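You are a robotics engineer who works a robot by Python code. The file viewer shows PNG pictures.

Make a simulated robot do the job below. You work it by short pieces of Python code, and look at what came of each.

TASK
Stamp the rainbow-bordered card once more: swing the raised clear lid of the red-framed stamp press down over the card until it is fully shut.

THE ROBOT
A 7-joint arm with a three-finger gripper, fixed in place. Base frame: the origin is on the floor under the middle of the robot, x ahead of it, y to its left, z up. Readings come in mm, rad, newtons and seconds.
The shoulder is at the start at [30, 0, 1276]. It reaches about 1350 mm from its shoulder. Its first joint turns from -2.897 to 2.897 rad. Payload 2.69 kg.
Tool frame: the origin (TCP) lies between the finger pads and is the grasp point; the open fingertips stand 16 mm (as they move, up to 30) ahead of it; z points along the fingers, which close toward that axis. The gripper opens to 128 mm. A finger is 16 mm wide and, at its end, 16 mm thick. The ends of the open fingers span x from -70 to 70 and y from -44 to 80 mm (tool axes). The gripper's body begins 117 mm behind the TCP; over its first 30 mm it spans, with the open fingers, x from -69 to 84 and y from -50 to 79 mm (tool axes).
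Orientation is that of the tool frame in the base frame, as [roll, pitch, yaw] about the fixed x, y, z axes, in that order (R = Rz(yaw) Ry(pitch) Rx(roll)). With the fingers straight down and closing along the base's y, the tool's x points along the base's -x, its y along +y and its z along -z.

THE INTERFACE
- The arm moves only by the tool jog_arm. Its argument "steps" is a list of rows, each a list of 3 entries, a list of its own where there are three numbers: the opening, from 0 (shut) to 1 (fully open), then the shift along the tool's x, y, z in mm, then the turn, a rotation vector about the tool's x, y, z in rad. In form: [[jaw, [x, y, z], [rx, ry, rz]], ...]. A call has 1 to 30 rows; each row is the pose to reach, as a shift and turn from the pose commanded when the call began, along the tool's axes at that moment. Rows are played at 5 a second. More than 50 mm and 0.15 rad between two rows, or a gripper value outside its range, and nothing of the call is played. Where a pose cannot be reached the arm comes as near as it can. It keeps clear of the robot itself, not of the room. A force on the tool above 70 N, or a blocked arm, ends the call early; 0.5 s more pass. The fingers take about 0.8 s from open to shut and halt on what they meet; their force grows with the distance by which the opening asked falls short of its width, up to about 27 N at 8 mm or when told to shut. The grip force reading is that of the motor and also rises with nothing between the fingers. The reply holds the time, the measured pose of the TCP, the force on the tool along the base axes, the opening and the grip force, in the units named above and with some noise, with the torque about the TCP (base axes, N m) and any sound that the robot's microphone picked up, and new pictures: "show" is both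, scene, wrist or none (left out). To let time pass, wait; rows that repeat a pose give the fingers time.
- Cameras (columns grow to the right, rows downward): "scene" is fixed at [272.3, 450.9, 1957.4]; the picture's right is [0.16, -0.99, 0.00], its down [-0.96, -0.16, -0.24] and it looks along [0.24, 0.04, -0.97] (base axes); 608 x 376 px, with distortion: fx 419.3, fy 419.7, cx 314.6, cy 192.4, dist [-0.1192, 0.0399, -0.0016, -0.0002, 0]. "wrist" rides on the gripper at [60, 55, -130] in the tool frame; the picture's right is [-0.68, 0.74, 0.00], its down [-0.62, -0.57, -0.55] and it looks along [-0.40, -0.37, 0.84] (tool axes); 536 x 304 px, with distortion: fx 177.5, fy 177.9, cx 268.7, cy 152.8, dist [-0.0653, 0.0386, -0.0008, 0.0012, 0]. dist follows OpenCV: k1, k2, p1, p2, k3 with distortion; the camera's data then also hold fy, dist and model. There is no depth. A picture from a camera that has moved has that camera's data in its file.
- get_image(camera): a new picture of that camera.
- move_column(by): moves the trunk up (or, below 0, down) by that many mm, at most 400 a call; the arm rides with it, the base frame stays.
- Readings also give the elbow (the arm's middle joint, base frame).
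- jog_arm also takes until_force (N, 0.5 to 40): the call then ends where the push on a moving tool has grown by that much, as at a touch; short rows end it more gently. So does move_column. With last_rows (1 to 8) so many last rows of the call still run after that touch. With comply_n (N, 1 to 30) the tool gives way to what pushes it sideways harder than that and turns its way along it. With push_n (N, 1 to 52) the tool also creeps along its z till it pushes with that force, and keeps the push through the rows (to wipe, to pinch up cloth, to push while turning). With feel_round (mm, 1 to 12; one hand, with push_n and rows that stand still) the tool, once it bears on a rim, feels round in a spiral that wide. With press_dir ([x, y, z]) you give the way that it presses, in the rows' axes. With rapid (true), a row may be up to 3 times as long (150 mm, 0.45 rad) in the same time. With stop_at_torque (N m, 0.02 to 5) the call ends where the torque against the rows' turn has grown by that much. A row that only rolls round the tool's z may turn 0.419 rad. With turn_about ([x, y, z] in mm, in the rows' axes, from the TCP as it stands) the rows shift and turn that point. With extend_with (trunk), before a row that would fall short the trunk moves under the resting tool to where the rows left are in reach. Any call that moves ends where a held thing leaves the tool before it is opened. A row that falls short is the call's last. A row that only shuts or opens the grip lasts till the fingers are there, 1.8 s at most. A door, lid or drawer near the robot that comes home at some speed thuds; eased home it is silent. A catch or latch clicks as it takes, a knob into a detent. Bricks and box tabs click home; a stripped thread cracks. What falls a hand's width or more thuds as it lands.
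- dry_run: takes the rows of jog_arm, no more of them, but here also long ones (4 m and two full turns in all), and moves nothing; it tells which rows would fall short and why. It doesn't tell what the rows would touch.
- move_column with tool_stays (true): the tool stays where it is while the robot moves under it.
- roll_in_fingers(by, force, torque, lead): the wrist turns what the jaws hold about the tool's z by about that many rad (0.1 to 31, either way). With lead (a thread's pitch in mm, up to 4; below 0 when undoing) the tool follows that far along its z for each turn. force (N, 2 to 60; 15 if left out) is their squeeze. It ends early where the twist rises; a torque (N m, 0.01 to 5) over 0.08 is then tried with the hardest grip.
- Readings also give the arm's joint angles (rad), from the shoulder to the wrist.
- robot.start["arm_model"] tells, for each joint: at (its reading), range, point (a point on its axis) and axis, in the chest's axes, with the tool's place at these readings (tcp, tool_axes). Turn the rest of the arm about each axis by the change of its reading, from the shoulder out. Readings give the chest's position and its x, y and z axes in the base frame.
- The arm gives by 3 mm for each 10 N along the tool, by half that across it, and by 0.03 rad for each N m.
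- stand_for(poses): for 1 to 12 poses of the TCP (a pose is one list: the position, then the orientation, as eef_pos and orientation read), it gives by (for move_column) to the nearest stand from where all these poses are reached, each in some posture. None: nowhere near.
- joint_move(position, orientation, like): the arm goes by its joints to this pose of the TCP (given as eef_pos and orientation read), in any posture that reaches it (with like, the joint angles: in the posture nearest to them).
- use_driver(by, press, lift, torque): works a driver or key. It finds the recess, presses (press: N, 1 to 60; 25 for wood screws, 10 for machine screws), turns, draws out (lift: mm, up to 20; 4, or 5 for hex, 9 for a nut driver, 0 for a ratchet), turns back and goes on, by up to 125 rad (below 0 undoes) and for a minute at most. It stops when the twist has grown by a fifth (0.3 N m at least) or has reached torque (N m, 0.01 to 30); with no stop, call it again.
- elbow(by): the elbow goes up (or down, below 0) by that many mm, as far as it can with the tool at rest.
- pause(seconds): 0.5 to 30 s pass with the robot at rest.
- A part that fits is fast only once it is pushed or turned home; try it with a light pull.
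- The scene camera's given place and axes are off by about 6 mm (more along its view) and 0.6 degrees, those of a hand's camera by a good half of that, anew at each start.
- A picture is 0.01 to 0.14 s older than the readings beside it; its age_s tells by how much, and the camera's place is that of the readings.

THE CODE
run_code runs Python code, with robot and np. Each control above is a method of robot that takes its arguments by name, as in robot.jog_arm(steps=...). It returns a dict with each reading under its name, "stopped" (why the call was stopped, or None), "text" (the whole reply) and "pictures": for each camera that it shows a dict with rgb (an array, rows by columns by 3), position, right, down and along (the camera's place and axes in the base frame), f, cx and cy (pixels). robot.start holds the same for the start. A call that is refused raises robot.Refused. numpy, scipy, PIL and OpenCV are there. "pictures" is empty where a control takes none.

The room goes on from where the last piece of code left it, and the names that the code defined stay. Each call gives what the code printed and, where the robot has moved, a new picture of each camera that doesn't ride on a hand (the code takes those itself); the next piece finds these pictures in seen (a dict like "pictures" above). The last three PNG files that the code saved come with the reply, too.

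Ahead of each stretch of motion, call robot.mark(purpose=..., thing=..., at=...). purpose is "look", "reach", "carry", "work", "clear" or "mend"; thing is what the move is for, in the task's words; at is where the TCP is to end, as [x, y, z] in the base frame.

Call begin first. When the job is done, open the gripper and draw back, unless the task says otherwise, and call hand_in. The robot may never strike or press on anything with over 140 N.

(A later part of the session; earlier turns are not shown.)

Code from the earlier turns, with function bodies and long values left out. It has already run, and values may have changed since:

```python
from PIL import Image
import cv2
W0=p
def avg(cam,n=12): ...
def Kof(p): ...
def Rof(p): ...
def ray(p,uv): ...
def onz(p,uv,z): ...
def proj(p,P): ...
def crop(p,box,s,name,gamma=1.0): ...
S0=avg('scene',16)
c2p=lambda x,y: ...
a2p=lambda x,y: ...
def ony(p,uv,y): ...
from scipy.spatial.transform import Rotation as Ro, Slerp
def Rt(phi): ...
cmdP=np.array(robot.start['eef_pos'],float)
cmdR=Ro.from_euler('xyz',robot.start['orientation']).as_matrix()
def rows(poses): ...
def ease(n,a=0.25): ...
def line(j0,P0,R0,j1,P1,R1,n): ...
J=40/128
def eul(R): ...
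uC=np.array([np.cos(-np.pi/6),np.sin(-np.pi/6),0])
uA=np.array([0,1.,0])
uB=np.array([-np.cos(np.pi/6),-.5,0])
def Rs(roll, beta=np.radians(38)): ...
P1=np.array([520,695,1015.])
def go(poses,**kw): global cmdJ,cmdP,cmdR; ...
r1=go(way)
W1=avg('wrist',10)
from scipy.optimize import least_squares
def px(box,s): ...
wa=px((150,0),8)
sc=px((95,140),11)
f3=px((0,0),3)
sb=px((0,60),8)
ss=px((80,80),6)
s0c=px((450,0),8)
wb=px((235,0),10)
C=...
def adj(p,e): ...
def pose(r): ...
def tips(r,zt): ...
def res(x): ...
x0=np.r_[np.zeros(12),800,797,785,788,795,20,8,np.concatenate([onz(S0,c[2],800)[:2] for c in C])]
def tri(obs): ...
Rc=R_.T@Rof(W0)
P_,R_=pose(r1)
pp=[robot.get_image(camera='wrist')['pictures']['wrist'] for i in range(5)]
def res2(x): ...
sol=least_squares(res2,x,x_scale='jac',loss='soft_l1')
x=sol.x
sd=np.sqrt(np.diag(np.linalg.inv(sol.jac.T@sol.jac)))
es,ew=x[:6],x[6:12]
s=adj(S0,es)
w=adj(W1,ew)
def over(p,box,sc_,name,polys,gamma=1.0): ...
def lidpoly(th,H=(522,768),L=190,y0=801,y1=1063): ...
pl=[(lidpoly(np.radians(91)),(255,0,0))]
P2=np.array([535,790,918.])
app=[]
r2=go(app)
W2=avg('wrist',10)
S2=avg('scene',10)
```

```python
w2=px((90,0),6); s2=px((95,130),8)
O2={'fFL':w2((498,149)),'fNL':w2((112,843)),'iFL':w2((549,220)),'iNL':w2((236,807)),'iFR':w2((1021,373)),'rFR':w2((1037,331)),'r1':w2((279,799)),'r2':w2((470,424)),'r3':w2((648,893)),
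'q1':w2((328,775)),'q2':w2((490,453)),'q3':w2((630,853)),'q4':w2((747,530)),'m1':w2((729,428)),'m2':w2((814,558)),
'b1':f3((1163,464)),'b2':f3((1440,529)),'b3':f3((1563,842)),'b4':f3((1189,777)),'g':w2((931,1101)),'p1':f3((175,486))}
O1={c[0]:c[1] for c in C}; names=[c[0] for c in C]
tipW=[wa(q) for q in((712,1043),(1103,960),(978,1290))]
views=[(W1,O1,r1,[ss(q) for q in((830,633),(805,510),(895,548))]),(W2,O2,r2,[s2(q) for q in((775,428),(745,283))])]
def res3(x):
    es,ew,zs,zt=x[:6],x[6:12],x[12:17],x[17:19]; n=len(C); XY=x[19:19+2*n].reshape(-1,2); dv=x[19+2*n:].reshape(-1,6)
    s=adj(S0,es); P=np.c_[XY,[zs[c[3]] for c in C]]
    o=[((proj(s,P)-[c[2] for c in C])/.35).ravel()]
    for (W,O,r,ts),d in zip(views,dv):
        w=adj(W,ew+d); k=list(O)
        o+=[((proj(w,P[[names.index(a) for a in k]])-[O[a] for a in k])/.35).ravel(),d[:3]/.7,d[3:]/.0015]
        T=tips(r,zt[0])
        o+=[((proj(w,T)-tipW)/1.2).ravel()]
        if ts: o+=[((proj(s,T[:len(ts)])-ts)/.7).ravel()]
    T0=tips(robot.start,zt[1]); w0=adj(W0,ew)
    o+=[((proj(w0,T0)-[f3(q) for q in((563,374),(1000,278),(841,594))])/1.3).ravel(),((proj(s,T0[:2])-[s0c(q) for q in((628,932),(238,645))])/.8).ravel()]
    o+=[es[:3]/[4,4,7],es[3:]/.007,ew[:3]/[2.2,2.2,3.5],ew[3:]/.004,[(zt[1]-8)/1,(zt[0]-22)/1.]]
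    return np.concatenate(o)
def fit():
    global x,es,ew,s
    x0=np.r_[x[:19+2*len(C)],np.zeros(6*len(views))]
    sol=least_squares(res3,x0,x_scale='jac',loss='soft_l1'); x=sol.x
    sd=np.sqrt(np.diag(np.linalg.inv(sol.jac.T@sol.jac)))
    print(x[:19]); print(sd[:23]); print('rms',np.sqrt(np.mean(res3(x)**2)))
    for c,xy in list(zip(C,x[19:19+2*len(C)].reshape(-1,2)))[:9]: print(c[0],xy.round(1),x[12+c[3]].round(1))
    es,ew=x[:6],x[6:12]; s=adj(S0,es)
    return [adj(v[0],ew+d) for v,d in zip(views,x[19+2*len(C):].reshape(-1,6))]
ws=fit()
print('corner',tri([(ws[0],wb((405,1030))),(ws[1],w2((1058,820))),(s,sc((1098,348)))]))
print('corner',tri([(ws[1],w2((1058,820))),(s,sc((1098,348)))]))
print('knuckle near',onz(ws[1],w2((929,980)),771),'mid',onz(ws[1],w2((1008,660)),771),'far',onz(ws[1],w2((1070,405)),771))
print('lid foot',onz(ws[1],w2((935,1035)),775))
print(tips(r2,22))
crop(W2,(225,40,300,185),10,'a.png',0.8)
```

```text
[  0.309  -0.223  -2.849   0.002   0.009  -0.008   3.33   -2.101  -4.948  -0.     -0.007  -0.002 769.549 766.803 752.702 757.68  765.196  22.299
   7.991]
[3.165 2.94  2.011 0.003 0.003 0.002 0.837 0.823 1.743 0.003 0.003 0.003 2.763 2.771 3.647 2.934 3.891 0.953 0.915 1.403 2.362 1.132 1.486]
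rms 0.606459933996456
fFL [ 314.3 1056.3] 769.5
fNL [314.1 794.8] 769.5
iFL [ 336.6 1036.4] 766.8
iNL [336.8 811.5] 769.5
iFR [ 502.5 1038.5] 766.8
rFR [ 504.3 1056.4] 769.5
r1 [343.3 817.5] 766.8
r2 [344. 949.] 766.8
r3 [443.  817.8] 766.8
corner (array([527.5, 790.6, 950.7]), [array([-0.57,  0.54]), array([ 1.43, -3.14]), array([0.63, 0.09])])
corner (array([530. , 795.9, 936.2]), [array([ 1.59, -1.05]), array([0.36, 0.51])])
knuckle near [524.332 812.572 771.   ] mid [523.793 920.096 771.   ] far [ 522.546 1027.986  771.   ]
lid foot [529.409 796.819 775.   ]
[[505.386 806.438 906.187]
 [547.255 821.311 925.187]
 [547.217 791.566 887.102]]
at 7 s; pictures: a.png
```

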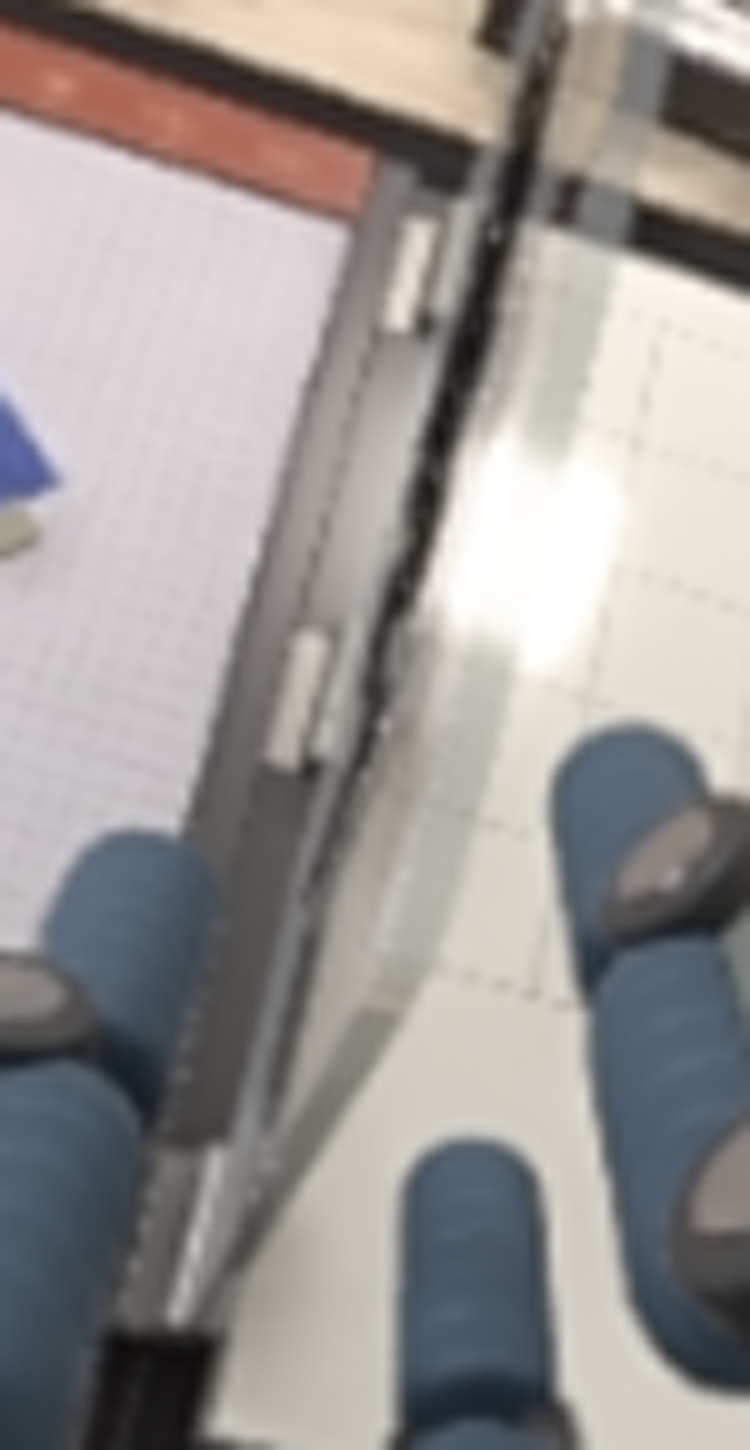

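```python
H=np.array([525.,0,771.]); YE=794.; LL=180.; beta=np.radians(38)
def lid_dist(Q,th,ye=None):
    ye=YE if ye is None else ye
    d=np.array([-np.cos(th),0,np.sin(th)]); N=np.array([np.sin(th),0,np.cos(th)])
    q=np.c_[(Q-H)@d,Q[:,1],(Q-H)@N]
    e=q-np.clip(q,[0,ye,1],[LL,ye+261,6])
    return np.linalg.norm(e,axis=1).min()-8
def fingers(j,P,R):
    r=j*64+8
    return [np.array([P+R@(u*r+[0,0,z]) for z in np.linspace(-25,22,48)]) for u in (uC,uA,uB)]
def play(j,P,R,ye=None):
    F=fingers(j,P,R); a=lambda q:np.arctan2(q[2]-H[2],H[0]-q[0])
    ths=np.arange(a(F[0][-1]),max(a(F[1][-1]),a(F[2][-1])),.002)
    ok=[t for t in ths if lid_dist(np.concatenate(F),t,ye)>0]
    return (np.degrees(ok[0]).round(1),np.degrees(ok[-1]).round(1)) if ok else None
def tcp_for_C(Cp,j,R): return np.array(Cp)-R@(uC*(j*64+8)+[0,0,22])
C0=cmdP+cmdR@(uC*28+[0,0,22]); a0=np.arctan2(C0[2]-H[2],H[0]-C0[0]); rho0=np.hypot(C0[2]-H[2],H[0]-C0[0]); print(C0,np.degrees(a0),rho0)
a1=np.radians(7.5)
def swing(u):
    a=a0+(a1-a0)*u; rho=rho0+(142-rho0)*u
    th=np.pi/2+(np.radians(10)-np.pi/2)*u
    roll=np.arctan2(np.cos(beta)*np.cos(th),np.sin(th)); R=Rs(roll)
    j=(40 if u<.55 else 46)/128
    Cp=[H[0]-rho*np.cos(a),C0[1]+(802-C0[1])*u,H[2]+rho*np.sin(a)]
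    js=(40+6*np.clip((u-.45)/.3,0,1))/128
    return j,tcp_for_C(Cp,js,R),R
for u in np.linspace(0,1,11):
    p=swing(u); print(round(u,1),p[1].round(1),play(*p),play(*p,ye=790),play(*p,ye=799))
print(robot.dry_run(steps=rows([swing(u) for u in ease(20)]))['text'])
```

```text
[507.    807.336 904.455] 82.31850326792758 134.66386478509563
0.0 [535. 790. 918.] (np.float64(85.6), np.float64(93.2)) (np.float64(85.8), np.float64(93.2)) (np.float64(85.5), np.float64(93.3))
0.1 [517.4 791.4 917.7] (np.float64(78.7), np.float64(86.1)) (np.float64(79.0), np.float64(86.1)) (np.float64(78.4), np.float64(86.1))
0.2 [499.9 792.7 915. ] (np.float64(71.7), np.float64(78.4)) (np.float64(72.1), np.float64(78.4)) (np.float64(71.3), np.float64(78.4))
0.3 [482.7 794.1 910.2] (np.float64(64.7), np.float64(70.5)) (np.float64(65.3), np.float64(70.5)) (np.float64(64.0), np.float64(70.5))
0.4 [466.1 795.5 903.3] (np.float64(57.7), np.float64(62.6)) (np.float64(58.2), np.float64(62.6)) (np.float64(56.7), np.float64(62.6))
0.5 [450.8 797.  894.6] (np.float64(50.7), np.float64(54.8)) (np.float64(51.4), np.float64(54.8)) (np.float64(49.7), np.float64(54.8))
0.6 [436.8 798.8 884.4] (np.float64(42.6), np.float64(47.5)) (np.float64(43.5), np.float64(47.5)) (np.float64(41.5), np.float64(47.5))
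0.7 [423.7 800.5 872.6] (np.float64(35.7), np.float64(39.7)) (np.float64(36.8), np.float64(39.7)) (np.float64(34.5), np.float64(39.7))
0.8 [411.4 802.  859. ] (np.float64(28.7), np.float64(31.7)) (np.float64(29.7), np.float64(31.7)) (np.float64(27.3), np.float64(31.7))
0.9 [400.4 802.8 843.6] (np.float64(21.2), np.float64(23.7)) (np.float64(22.3), np.float64(23.7)) (np.float64(19.7), np.float64(23.7))
1.0 [391.  803.3 826.9] (np.float64(13.7), np.float64(15.8)) (np.float64(14.8), np.float64(15.8)) (np.float64(12.2), np.float64(15.8))
every row is in reach
at 7 s; pictures: scene
```

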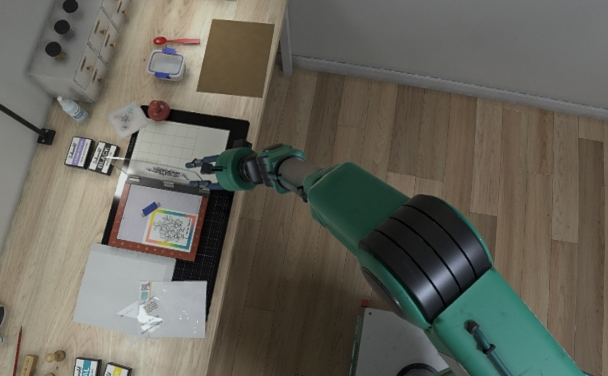

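```python
robot.mark(purpose='work',thing='clear lid of the stamp press',at=[float(v) for v in swing(.4)[1].round()])
r3=go([swing(.4*u) for u in ease(9,.3)])
W3=avg('wrist',10); S3=avg('scene',10)
crop(W3,(0,0,536,304),3,'w.png')
over(adj(W3,ew),(150,20,370,220),7,'a.png',[(lidpoly(np.radians(t),H=(525,771),L=180,y0=794,y1=1056),c) for t,c in ((57.7,(255,0,0)),(62.6,(0,255,0)))])
crop(S3,(95,130,275,270),8,'s.png')
```

```text
time_s: 9.2
eef_pos: [465.1, 793.4, 905.4]
orientation: [2.235, -0.052, 3.102]
wrist_force: [0.9, -1.9, -1.8]
moment: [-0.14, -0.03, 0.05]
gripper_width: 39.8
finger_force: 0.9
joint angles: [-0.92, 0.565, 0.894, 1.159, 2.025, 0.562, -0.897]
elbow: [287.7, 341.3, 1495.4]
joints allow a turn about the tool's z of: [4.014, -2.618]
trunk travel left (down, up): [-223.0, 127.0]
chest position: [-0.7, 1.2, 1275.9]
chest axes: [[1.0, 0.0, 0.0], [0.0, 1.0, -0.0002], [0.0, 0.0002, 1.0]]
at 9 s; pictures: scene, w.png, a.png, s.png
```

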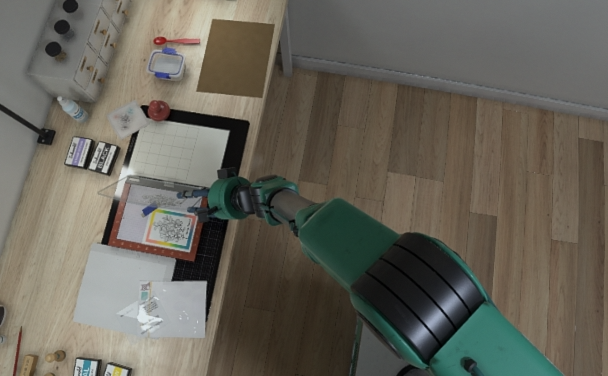

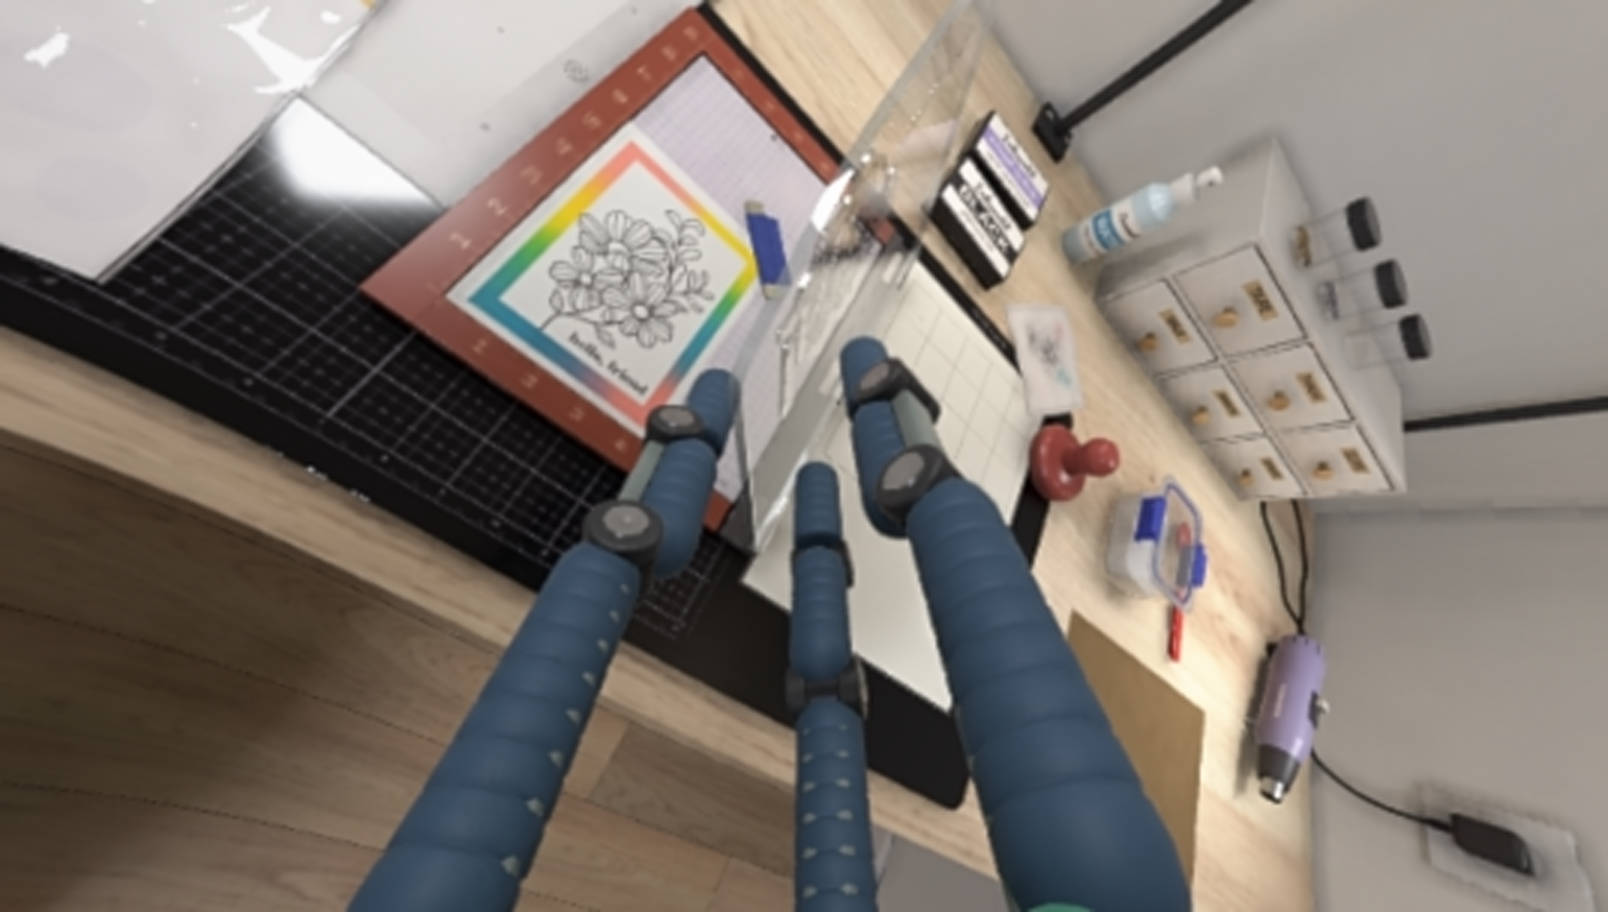

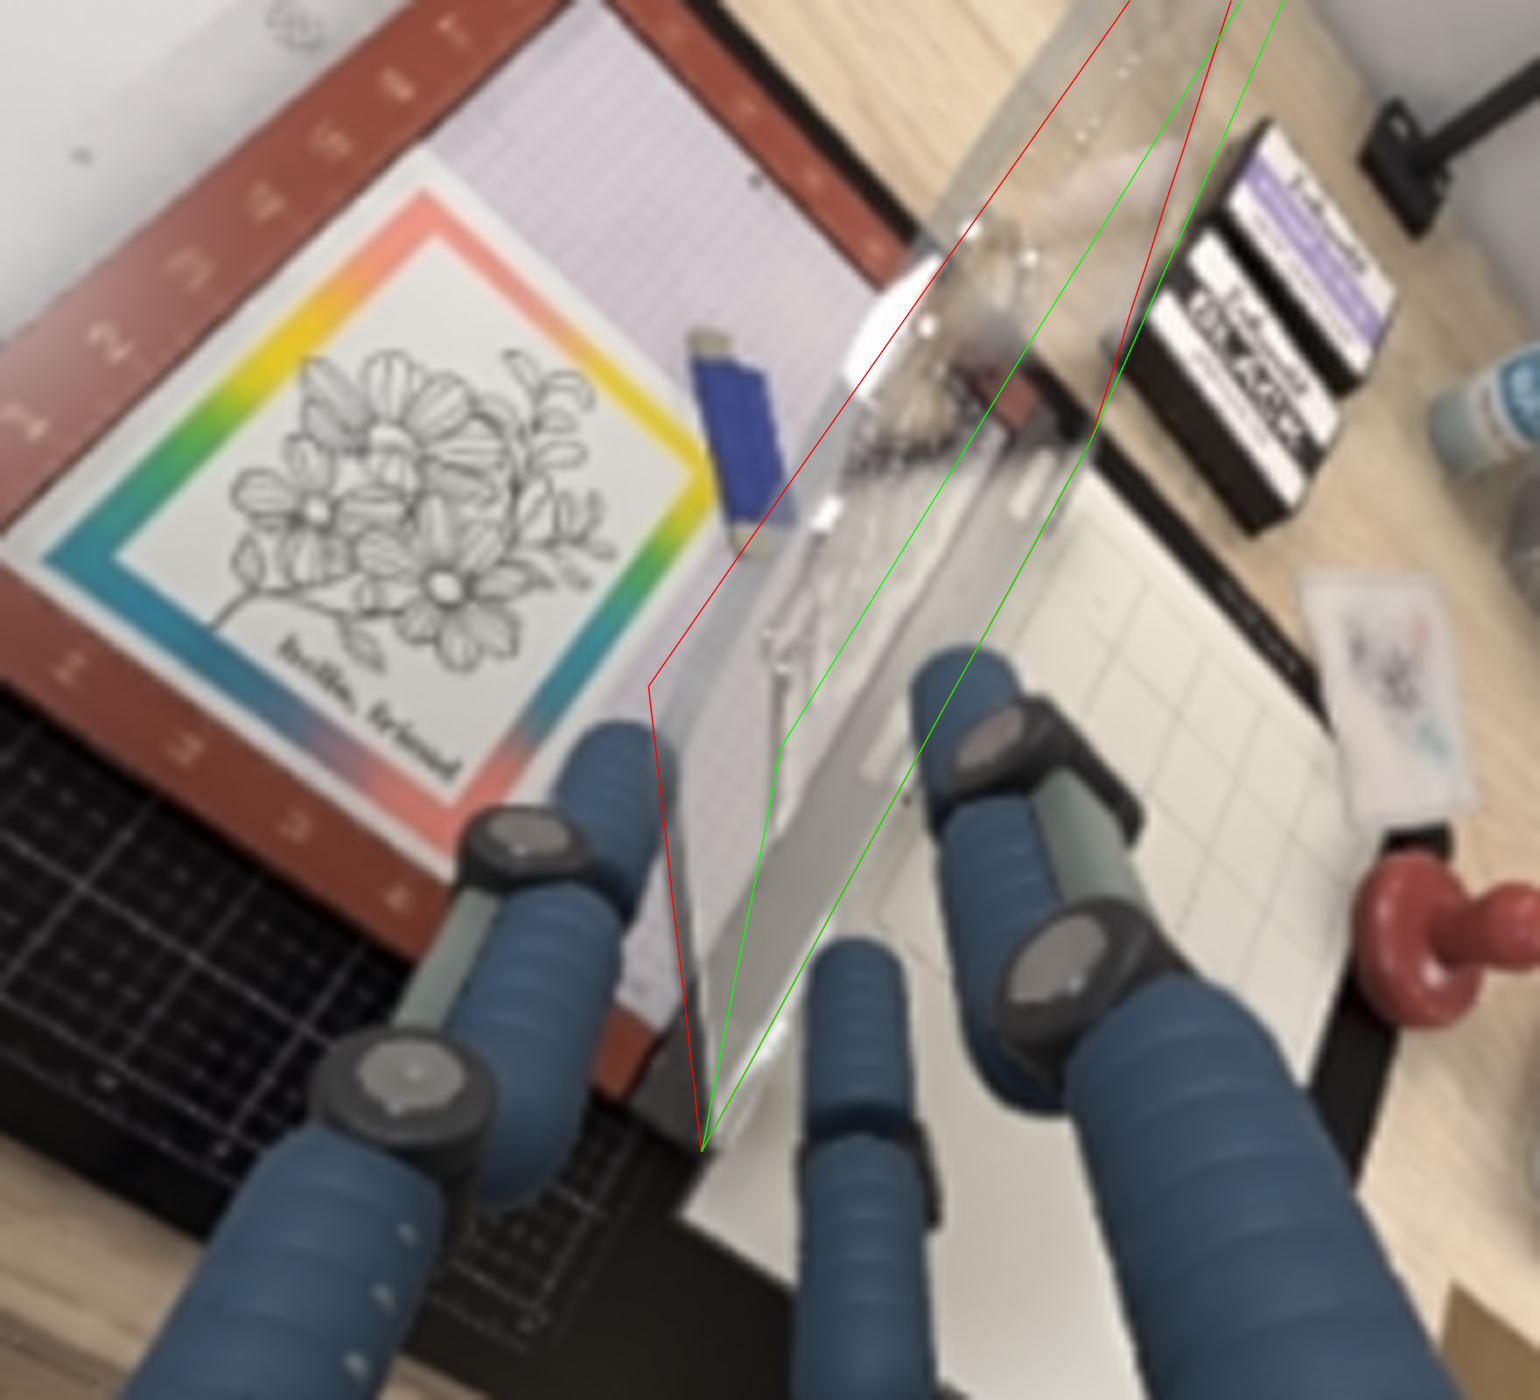

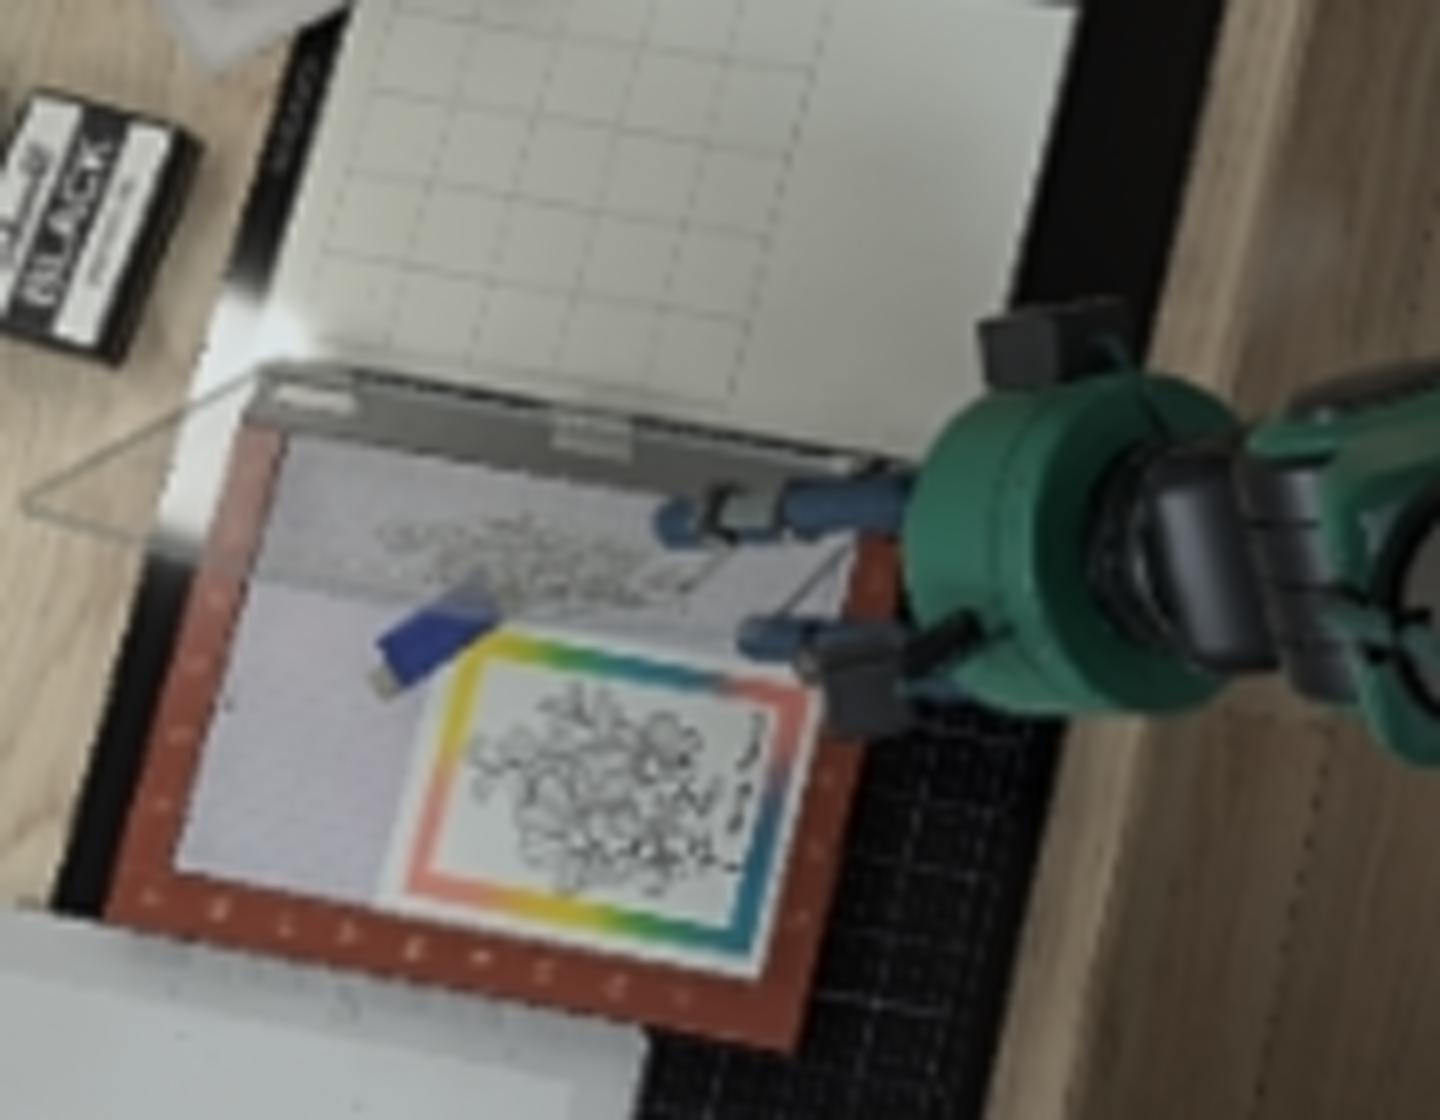

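```python
robot.mark(purpose='work',thing='clear lid of the stamp press',at=[float(v) for v in swing(1.02)[1].round()])
r4=go([swing(.4+.62*u) for u in ease(14,.3)])
W4=avg('wrist',10); S4=avg('scene',10)
print(tips(r4,22))
crop(W4,(0,0,536,304),3,'w.png')
crop(W4,(110,0,330,220),7,'a.png',0.8)
crop(S4,(95,150,275,290),8,'s.png')
```

```text
time_s: 12.4
eef_pos: [388.6, 802.6, 823.2]
orientation: [2.442, 0.647, -2.523]
wrist_force: [0.2, -1.0, -1.6]
moment: [-0.02, -0.03, 0.02]
gripper_width: 45.9
finger_force: 0.8
joint angles: [-1.018, 0.525, 1.223, 0.899, 2.206, 0.539, -1.934]
elbow: [236.5, 341.5, 1422.9]
joints allow a turn about the tool's z of: [5.236, -1.396]
trunk travel left (down, up): [-223.0, 127.0]
chest position: [0.8, -0.3, 1277.0]
chest axes: [[1.0, 0.0, -0.0002], [0.0, 1.0, -0.0002], [0.0002, 0.0002, 1.0]]
[[382.988 801.46  785.662]
 [365.133 832.35  825.671]
 [417.834 826.264 817.976]]
at 12 s; pictures: scene, w.png, a.png, s.png
```

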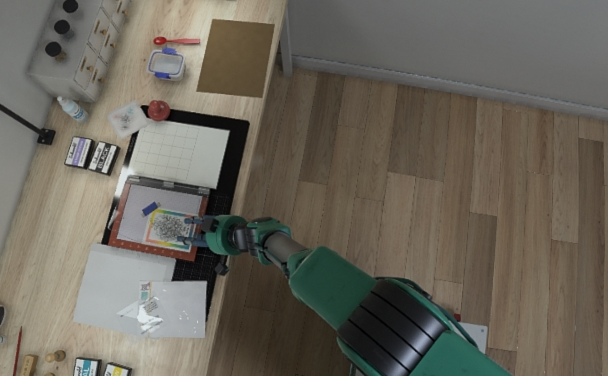

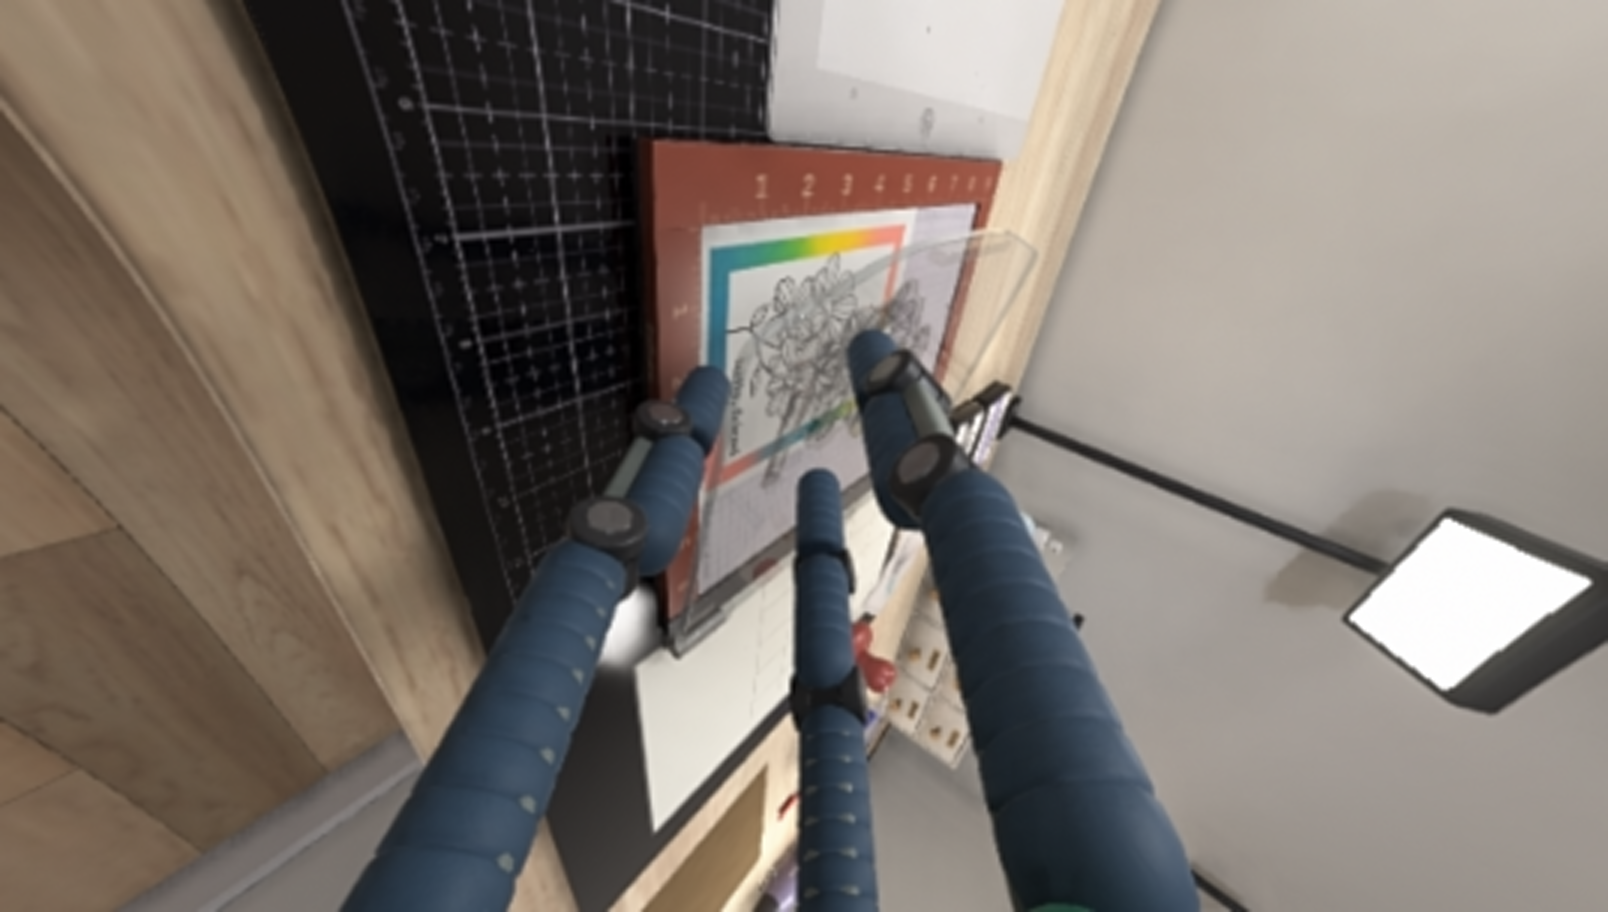

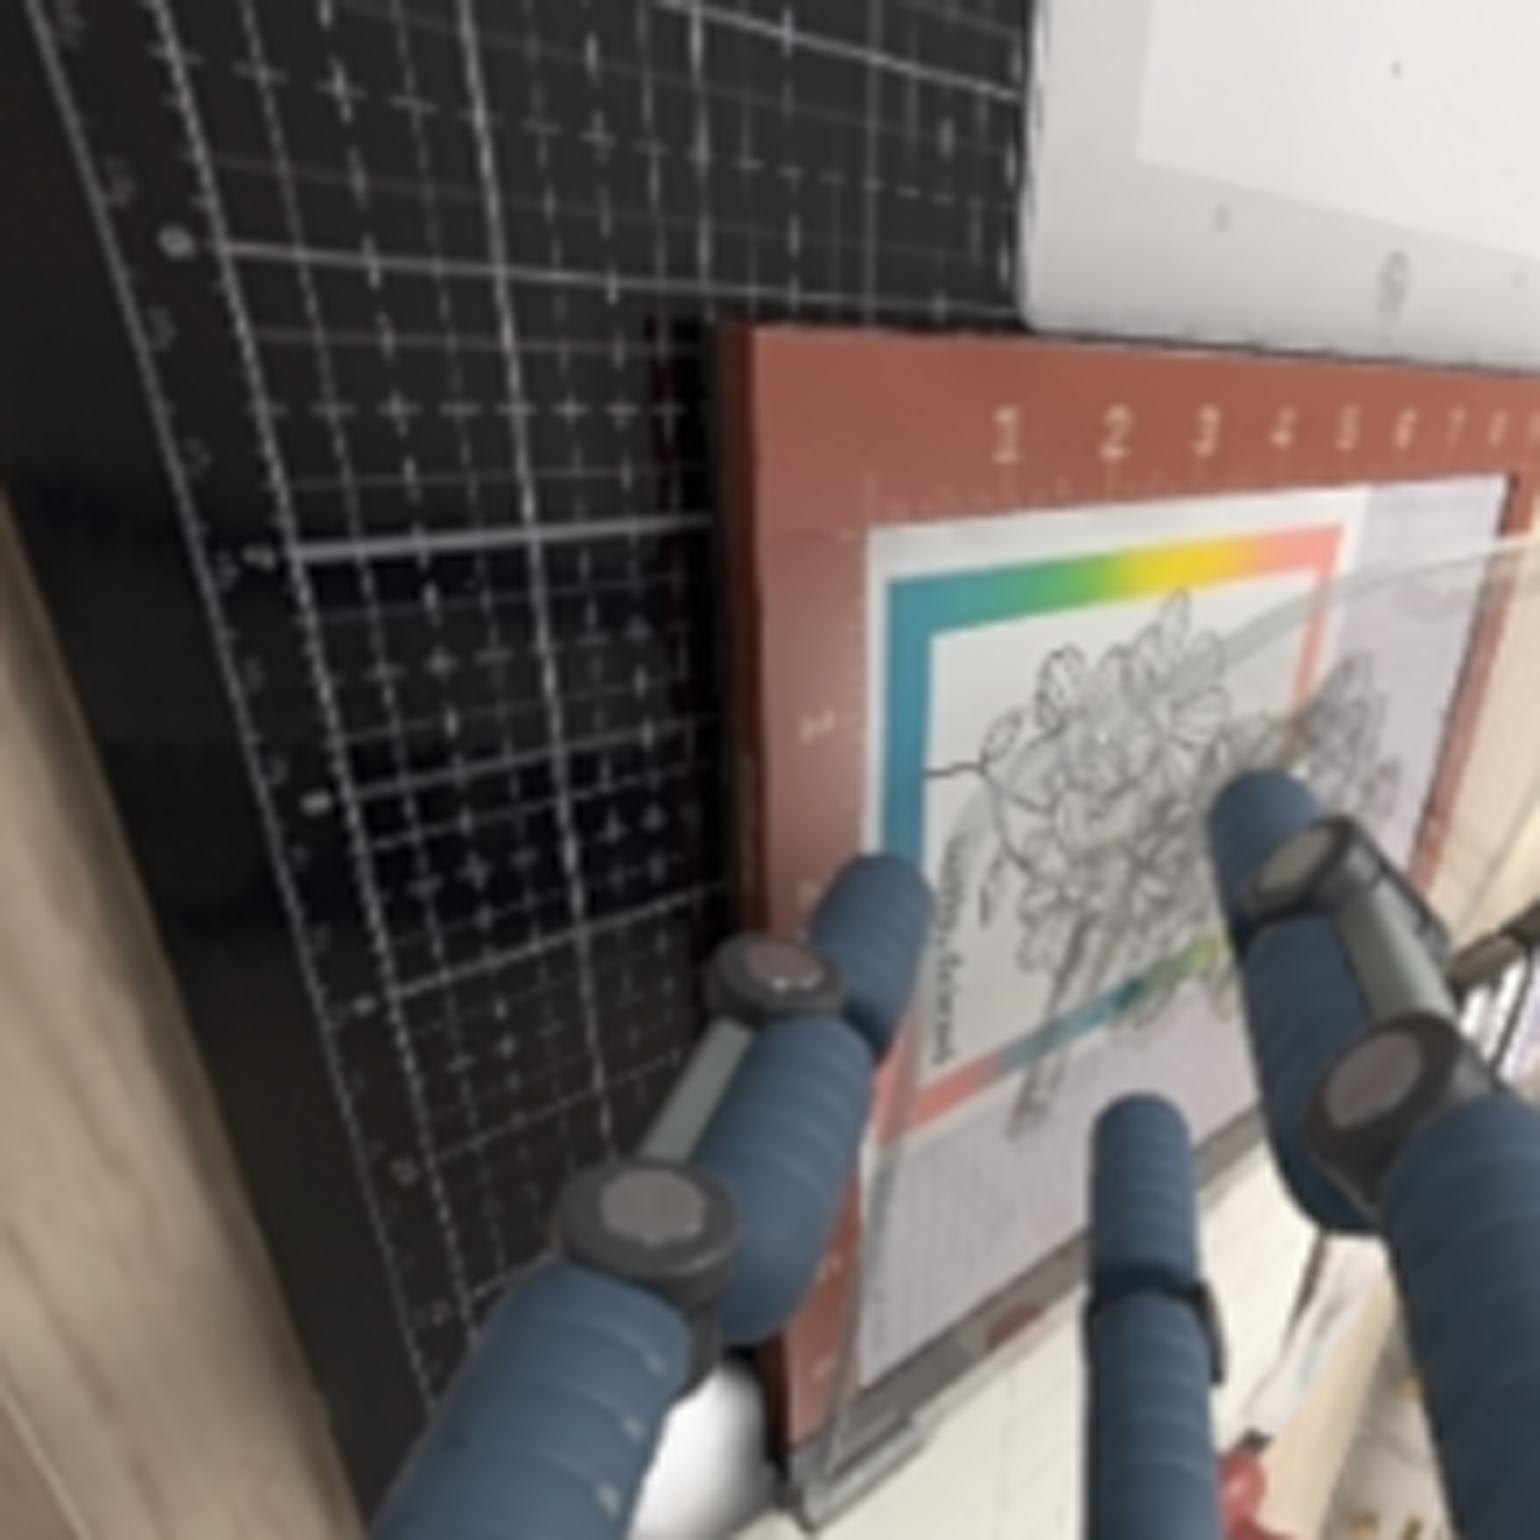

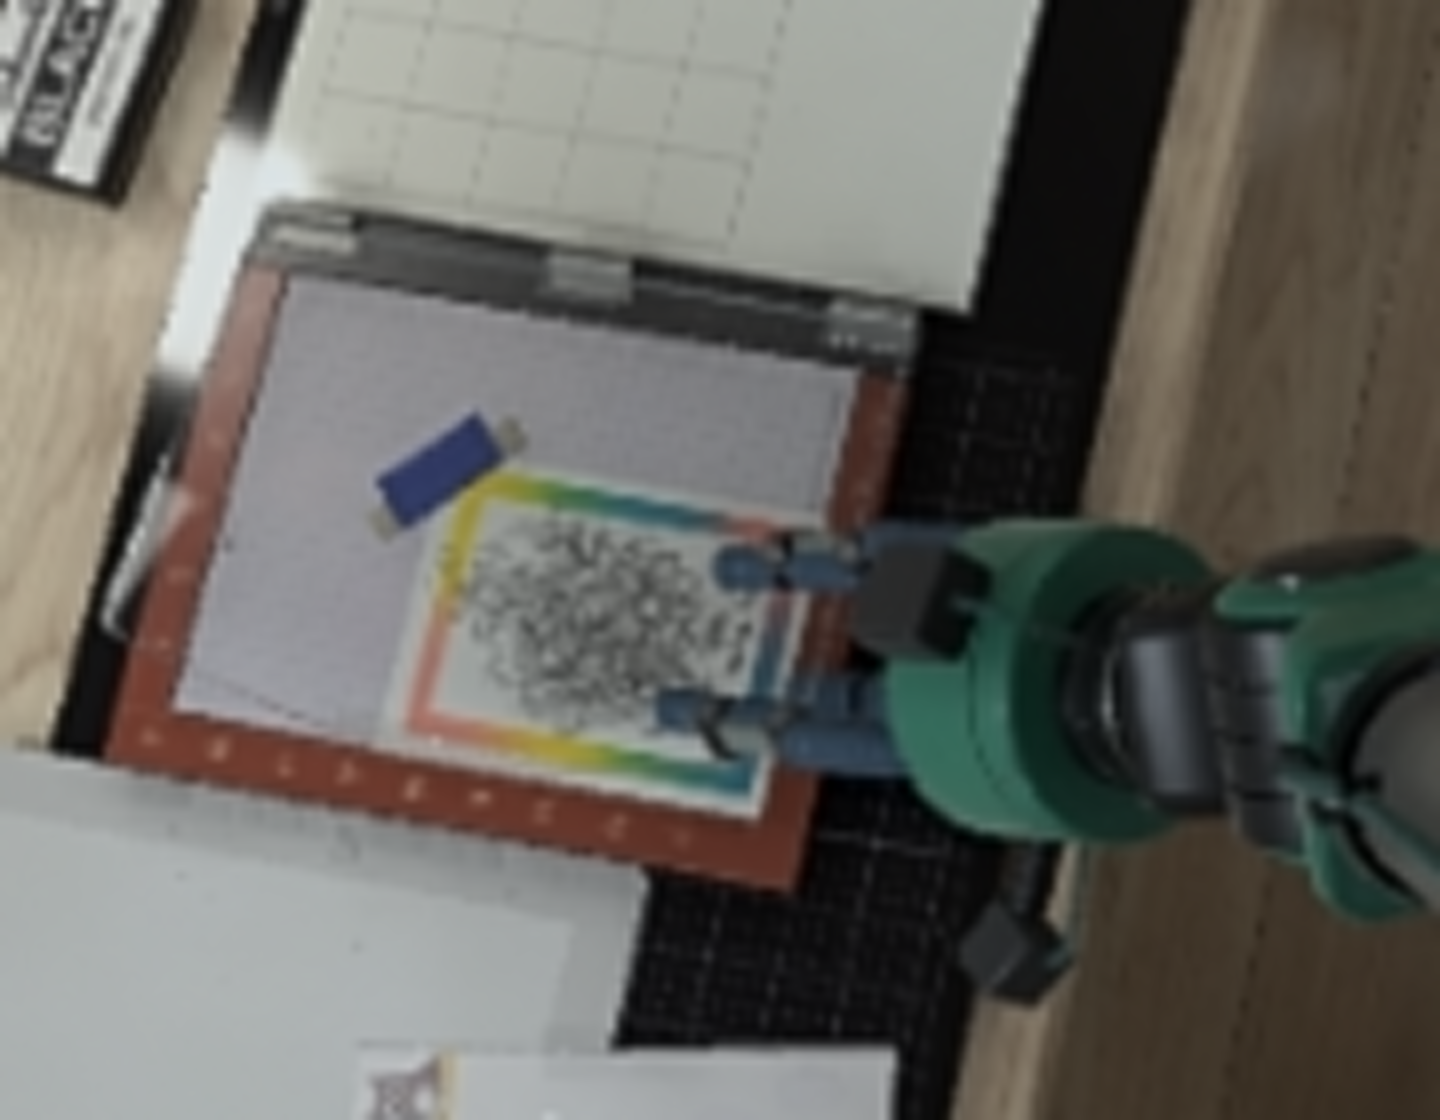

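```python
w3=px((150,20),7); w4=px((110,0),7); s4=px((95,150),8)
O3={'fFL':f3((694,8)),'fNL':f3((359,286)),'iFL':f3((704,54)),'iNL':f3((443,294)),'r1':w3((38,559)),'r2':w3((425,187)),'q1':w3((114,555)),'q2':w3((437,235)),'q3':w3((451,806)),'q4':w3((692,468)),'m1':w3((709,343)),'g':w3((678,1215))}
O4={'fNL':w4((752,325)),'fFL':f3((1002,161)),'iNL':w4((868,531)),'iFL':w4((1507,474)),'r1':w4((887,580)),'r2':w4((1345,522)),'q1':w4((931,634)),'q2':w4((1316,570)),'g':f3((636,666))}
views=views[:2]+[(W3,O3,r3,[s2(q) for q in((757,637),(677,523))]),(W4,O4,r4,None)]
tipWs=[tipW,tipW,tipW,[w4(q) for q in((882,903),(1262,820),(1141,1140))]]
def res3(x):
    es,ew,zs,zt=x[:6],x[6:12],x[12:17],x[17:19]; n=len(C); XY=x[19:19+2*n].reshape(-1,2); dv=x[19+2*n:].reshape(-1,6)
    s=adj(S0,es); P=np.c_[XY,[zs[c[3]] for c in C]]
    o=[((proj(s,P)-[c[2] for c in C])/.35).ravel()]
    for (W,O,r,ts),d,tw in zip(views,dv,tipWs):
        w=adj(W,ew+d); k=list(O)
        o+=[((proj(w,P[[names.index(a) for a in k]])-[O[a] for a in k])/.35).ravel(),d[:3]/.8,d[3:]/.0015]
        T=tips(r,zt[0])
        o+=[((proj(w,T)-tw)/1.3).ravel()]
        if ts: o+=[((proj(s,T[:len(ts)])-ts)/.7).ravel()]
    T0=tips(robot.start,zt[1]); w0=adj(W0,ew)
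    o+=[((proj(w0,T0)-[f3(q) for q in((563,374),(1000,278),(841,594))])/1.3).ravel(),((proj(s,T0[:2])-[s0c(q) for q in((628,932),(238,645))])/.8).ravel()]
    o+=[es[:3]/[4,4,7],es[3:]/.007,ew[:3]/[2.2,2.2,3.5],ew[3:]/.004,[(zt[1]-8)/1,(zt[0]-22)/1.]]
    return np.concatenate(o)
ws=fit()
print(ws[3]['position'],W4['position'])
print('frame foot',ony(ws[3],w4((706,322)),x[22]),'red foot',ony(ws[3],w4((722,323)),x[22]))
print('cmd tip',cmdP+cmdR@(uC*31+[0,0,22]),cmdP)
d=ray(ws[3],tipWs[3][0]); o=ws[3]['position']; T=tips(r4,x[17])[0]; print('seen tip',o+d*((T-o)@d),T)
print('lid edge',ony(ws[3],w4((950,850)),x[22]),ony(ws[3],w4((880,1170)),x[22]),ony(ws[3],w4((835,1460)),x[22]))
```

```text
[ -0.681   0.237  -2.209   0.002   0.01   -0.008   3.692  -1.966  -5.349  -0.001  -0.007  -0.001 769.792 768.14  753.692 759.057 765.912  22.323
   7.898]
[3.115 2.742 1.888 0.003 0.003 0.002 0.648 0.762 1.181 0.002 0.002 0.002 1.238 1.199 3.029 1.35  2.9   0.936 0.902 1.02  1.709 0.683 1.038]
rms 0.6630649140552461
fFL [ 315.2 1055.6] 769.8
fNL [314.2 794. ] 769.8
iFL [ 337.6 1035.1] 768.1
iNL [337.  811.6] 769.8
iFR [ 502.8 1037. ] 768.1
rFR [ 504.6 1055.8] 769.8
r1 [344.1 816.8] 768.1
r2 [344.6 948. ] 768.1
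r3 [443.3 817. ] 768.1
[303.997 692.597 899.737] [309.2 692.4 894. ]
frame foot [314.629 794.002 761.367] red foot [314.419 794.002 764.346]
cmd tip [383.633 801.893 785.867] [389.343 803.316 823.422]
seen tip [382.458 801.423 784.826] [382.988 801.716 785.465]
lid edge [365.59  794.002 804.218] [420.795 794.002 793.038] [496.647 794.002 781.668]
at 12 s; pictures: none, as the robot has not moved
```

```python
Rend=cmdR.copy(); J2=46/128
path=[(801,785),(798.5,783),(795.5,781.2),(792.7,779.8),(790.5,778.6),(789,777.6),(788,776.8),(787.2,776),(786.5,775.1),(785.8,774.2),(785.1,773.4),(784.3,772.8),(783,772.6),(780.5,773),(778,774)]
rel=[(J2,tcp_for_C([383.6,y,z],J2,Rend),Rend) for y,z in path]
robot.mark(purpose='work',thing='clear lid of the stamp press',at=[float(v) for v in rel[-1][1].round()])
r5=go(rel,until_force=8)
W5=avg('wrist',10); S5=avg('scene',10)
print(tips(r5,22))
crop(W5,(0,0,536,304),3,'w.png')
crop(W5,(190,30,360,230),8,'a.png',0.8)
crop(S5,(95,150,275,290),8,'s.png')
```

```text
time_s: 15.7
eef_pos: [388.8, 778.6, 810.0]
orientation: [2.442, 0.647, -2.523]
wrist_force: [0.2, 1.1, -0.5]
moment: [-0.02, 0.0, 0.02]
gripper_width: 45.7
finger_force: 0.0
joint angles: [-1.0, 0.508, 1.265, 0.906, 2.224, 0.565, -1.972]
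elbow: [241.7, 331.6, 1419.0]
joints allow a turn about the tool's z of: [5.236, -1.222]
trunk travel left (down, up): [-223.0, 127.0]
chest position: [0.8, -0.4, 1277.0]
chest axes: [[1.0, 0.0, -0.0001], [0.0, 1.0, -0.0001], [0.0001, 0.0001, 1.0]]
heard: thud
[[383.206 777.52  772.54 ]
 [365.409 808.311 812.419]
 [417.94  802.243 804.749]]
at 16 s; pictures: scene, w.png, a.png, s.png
```

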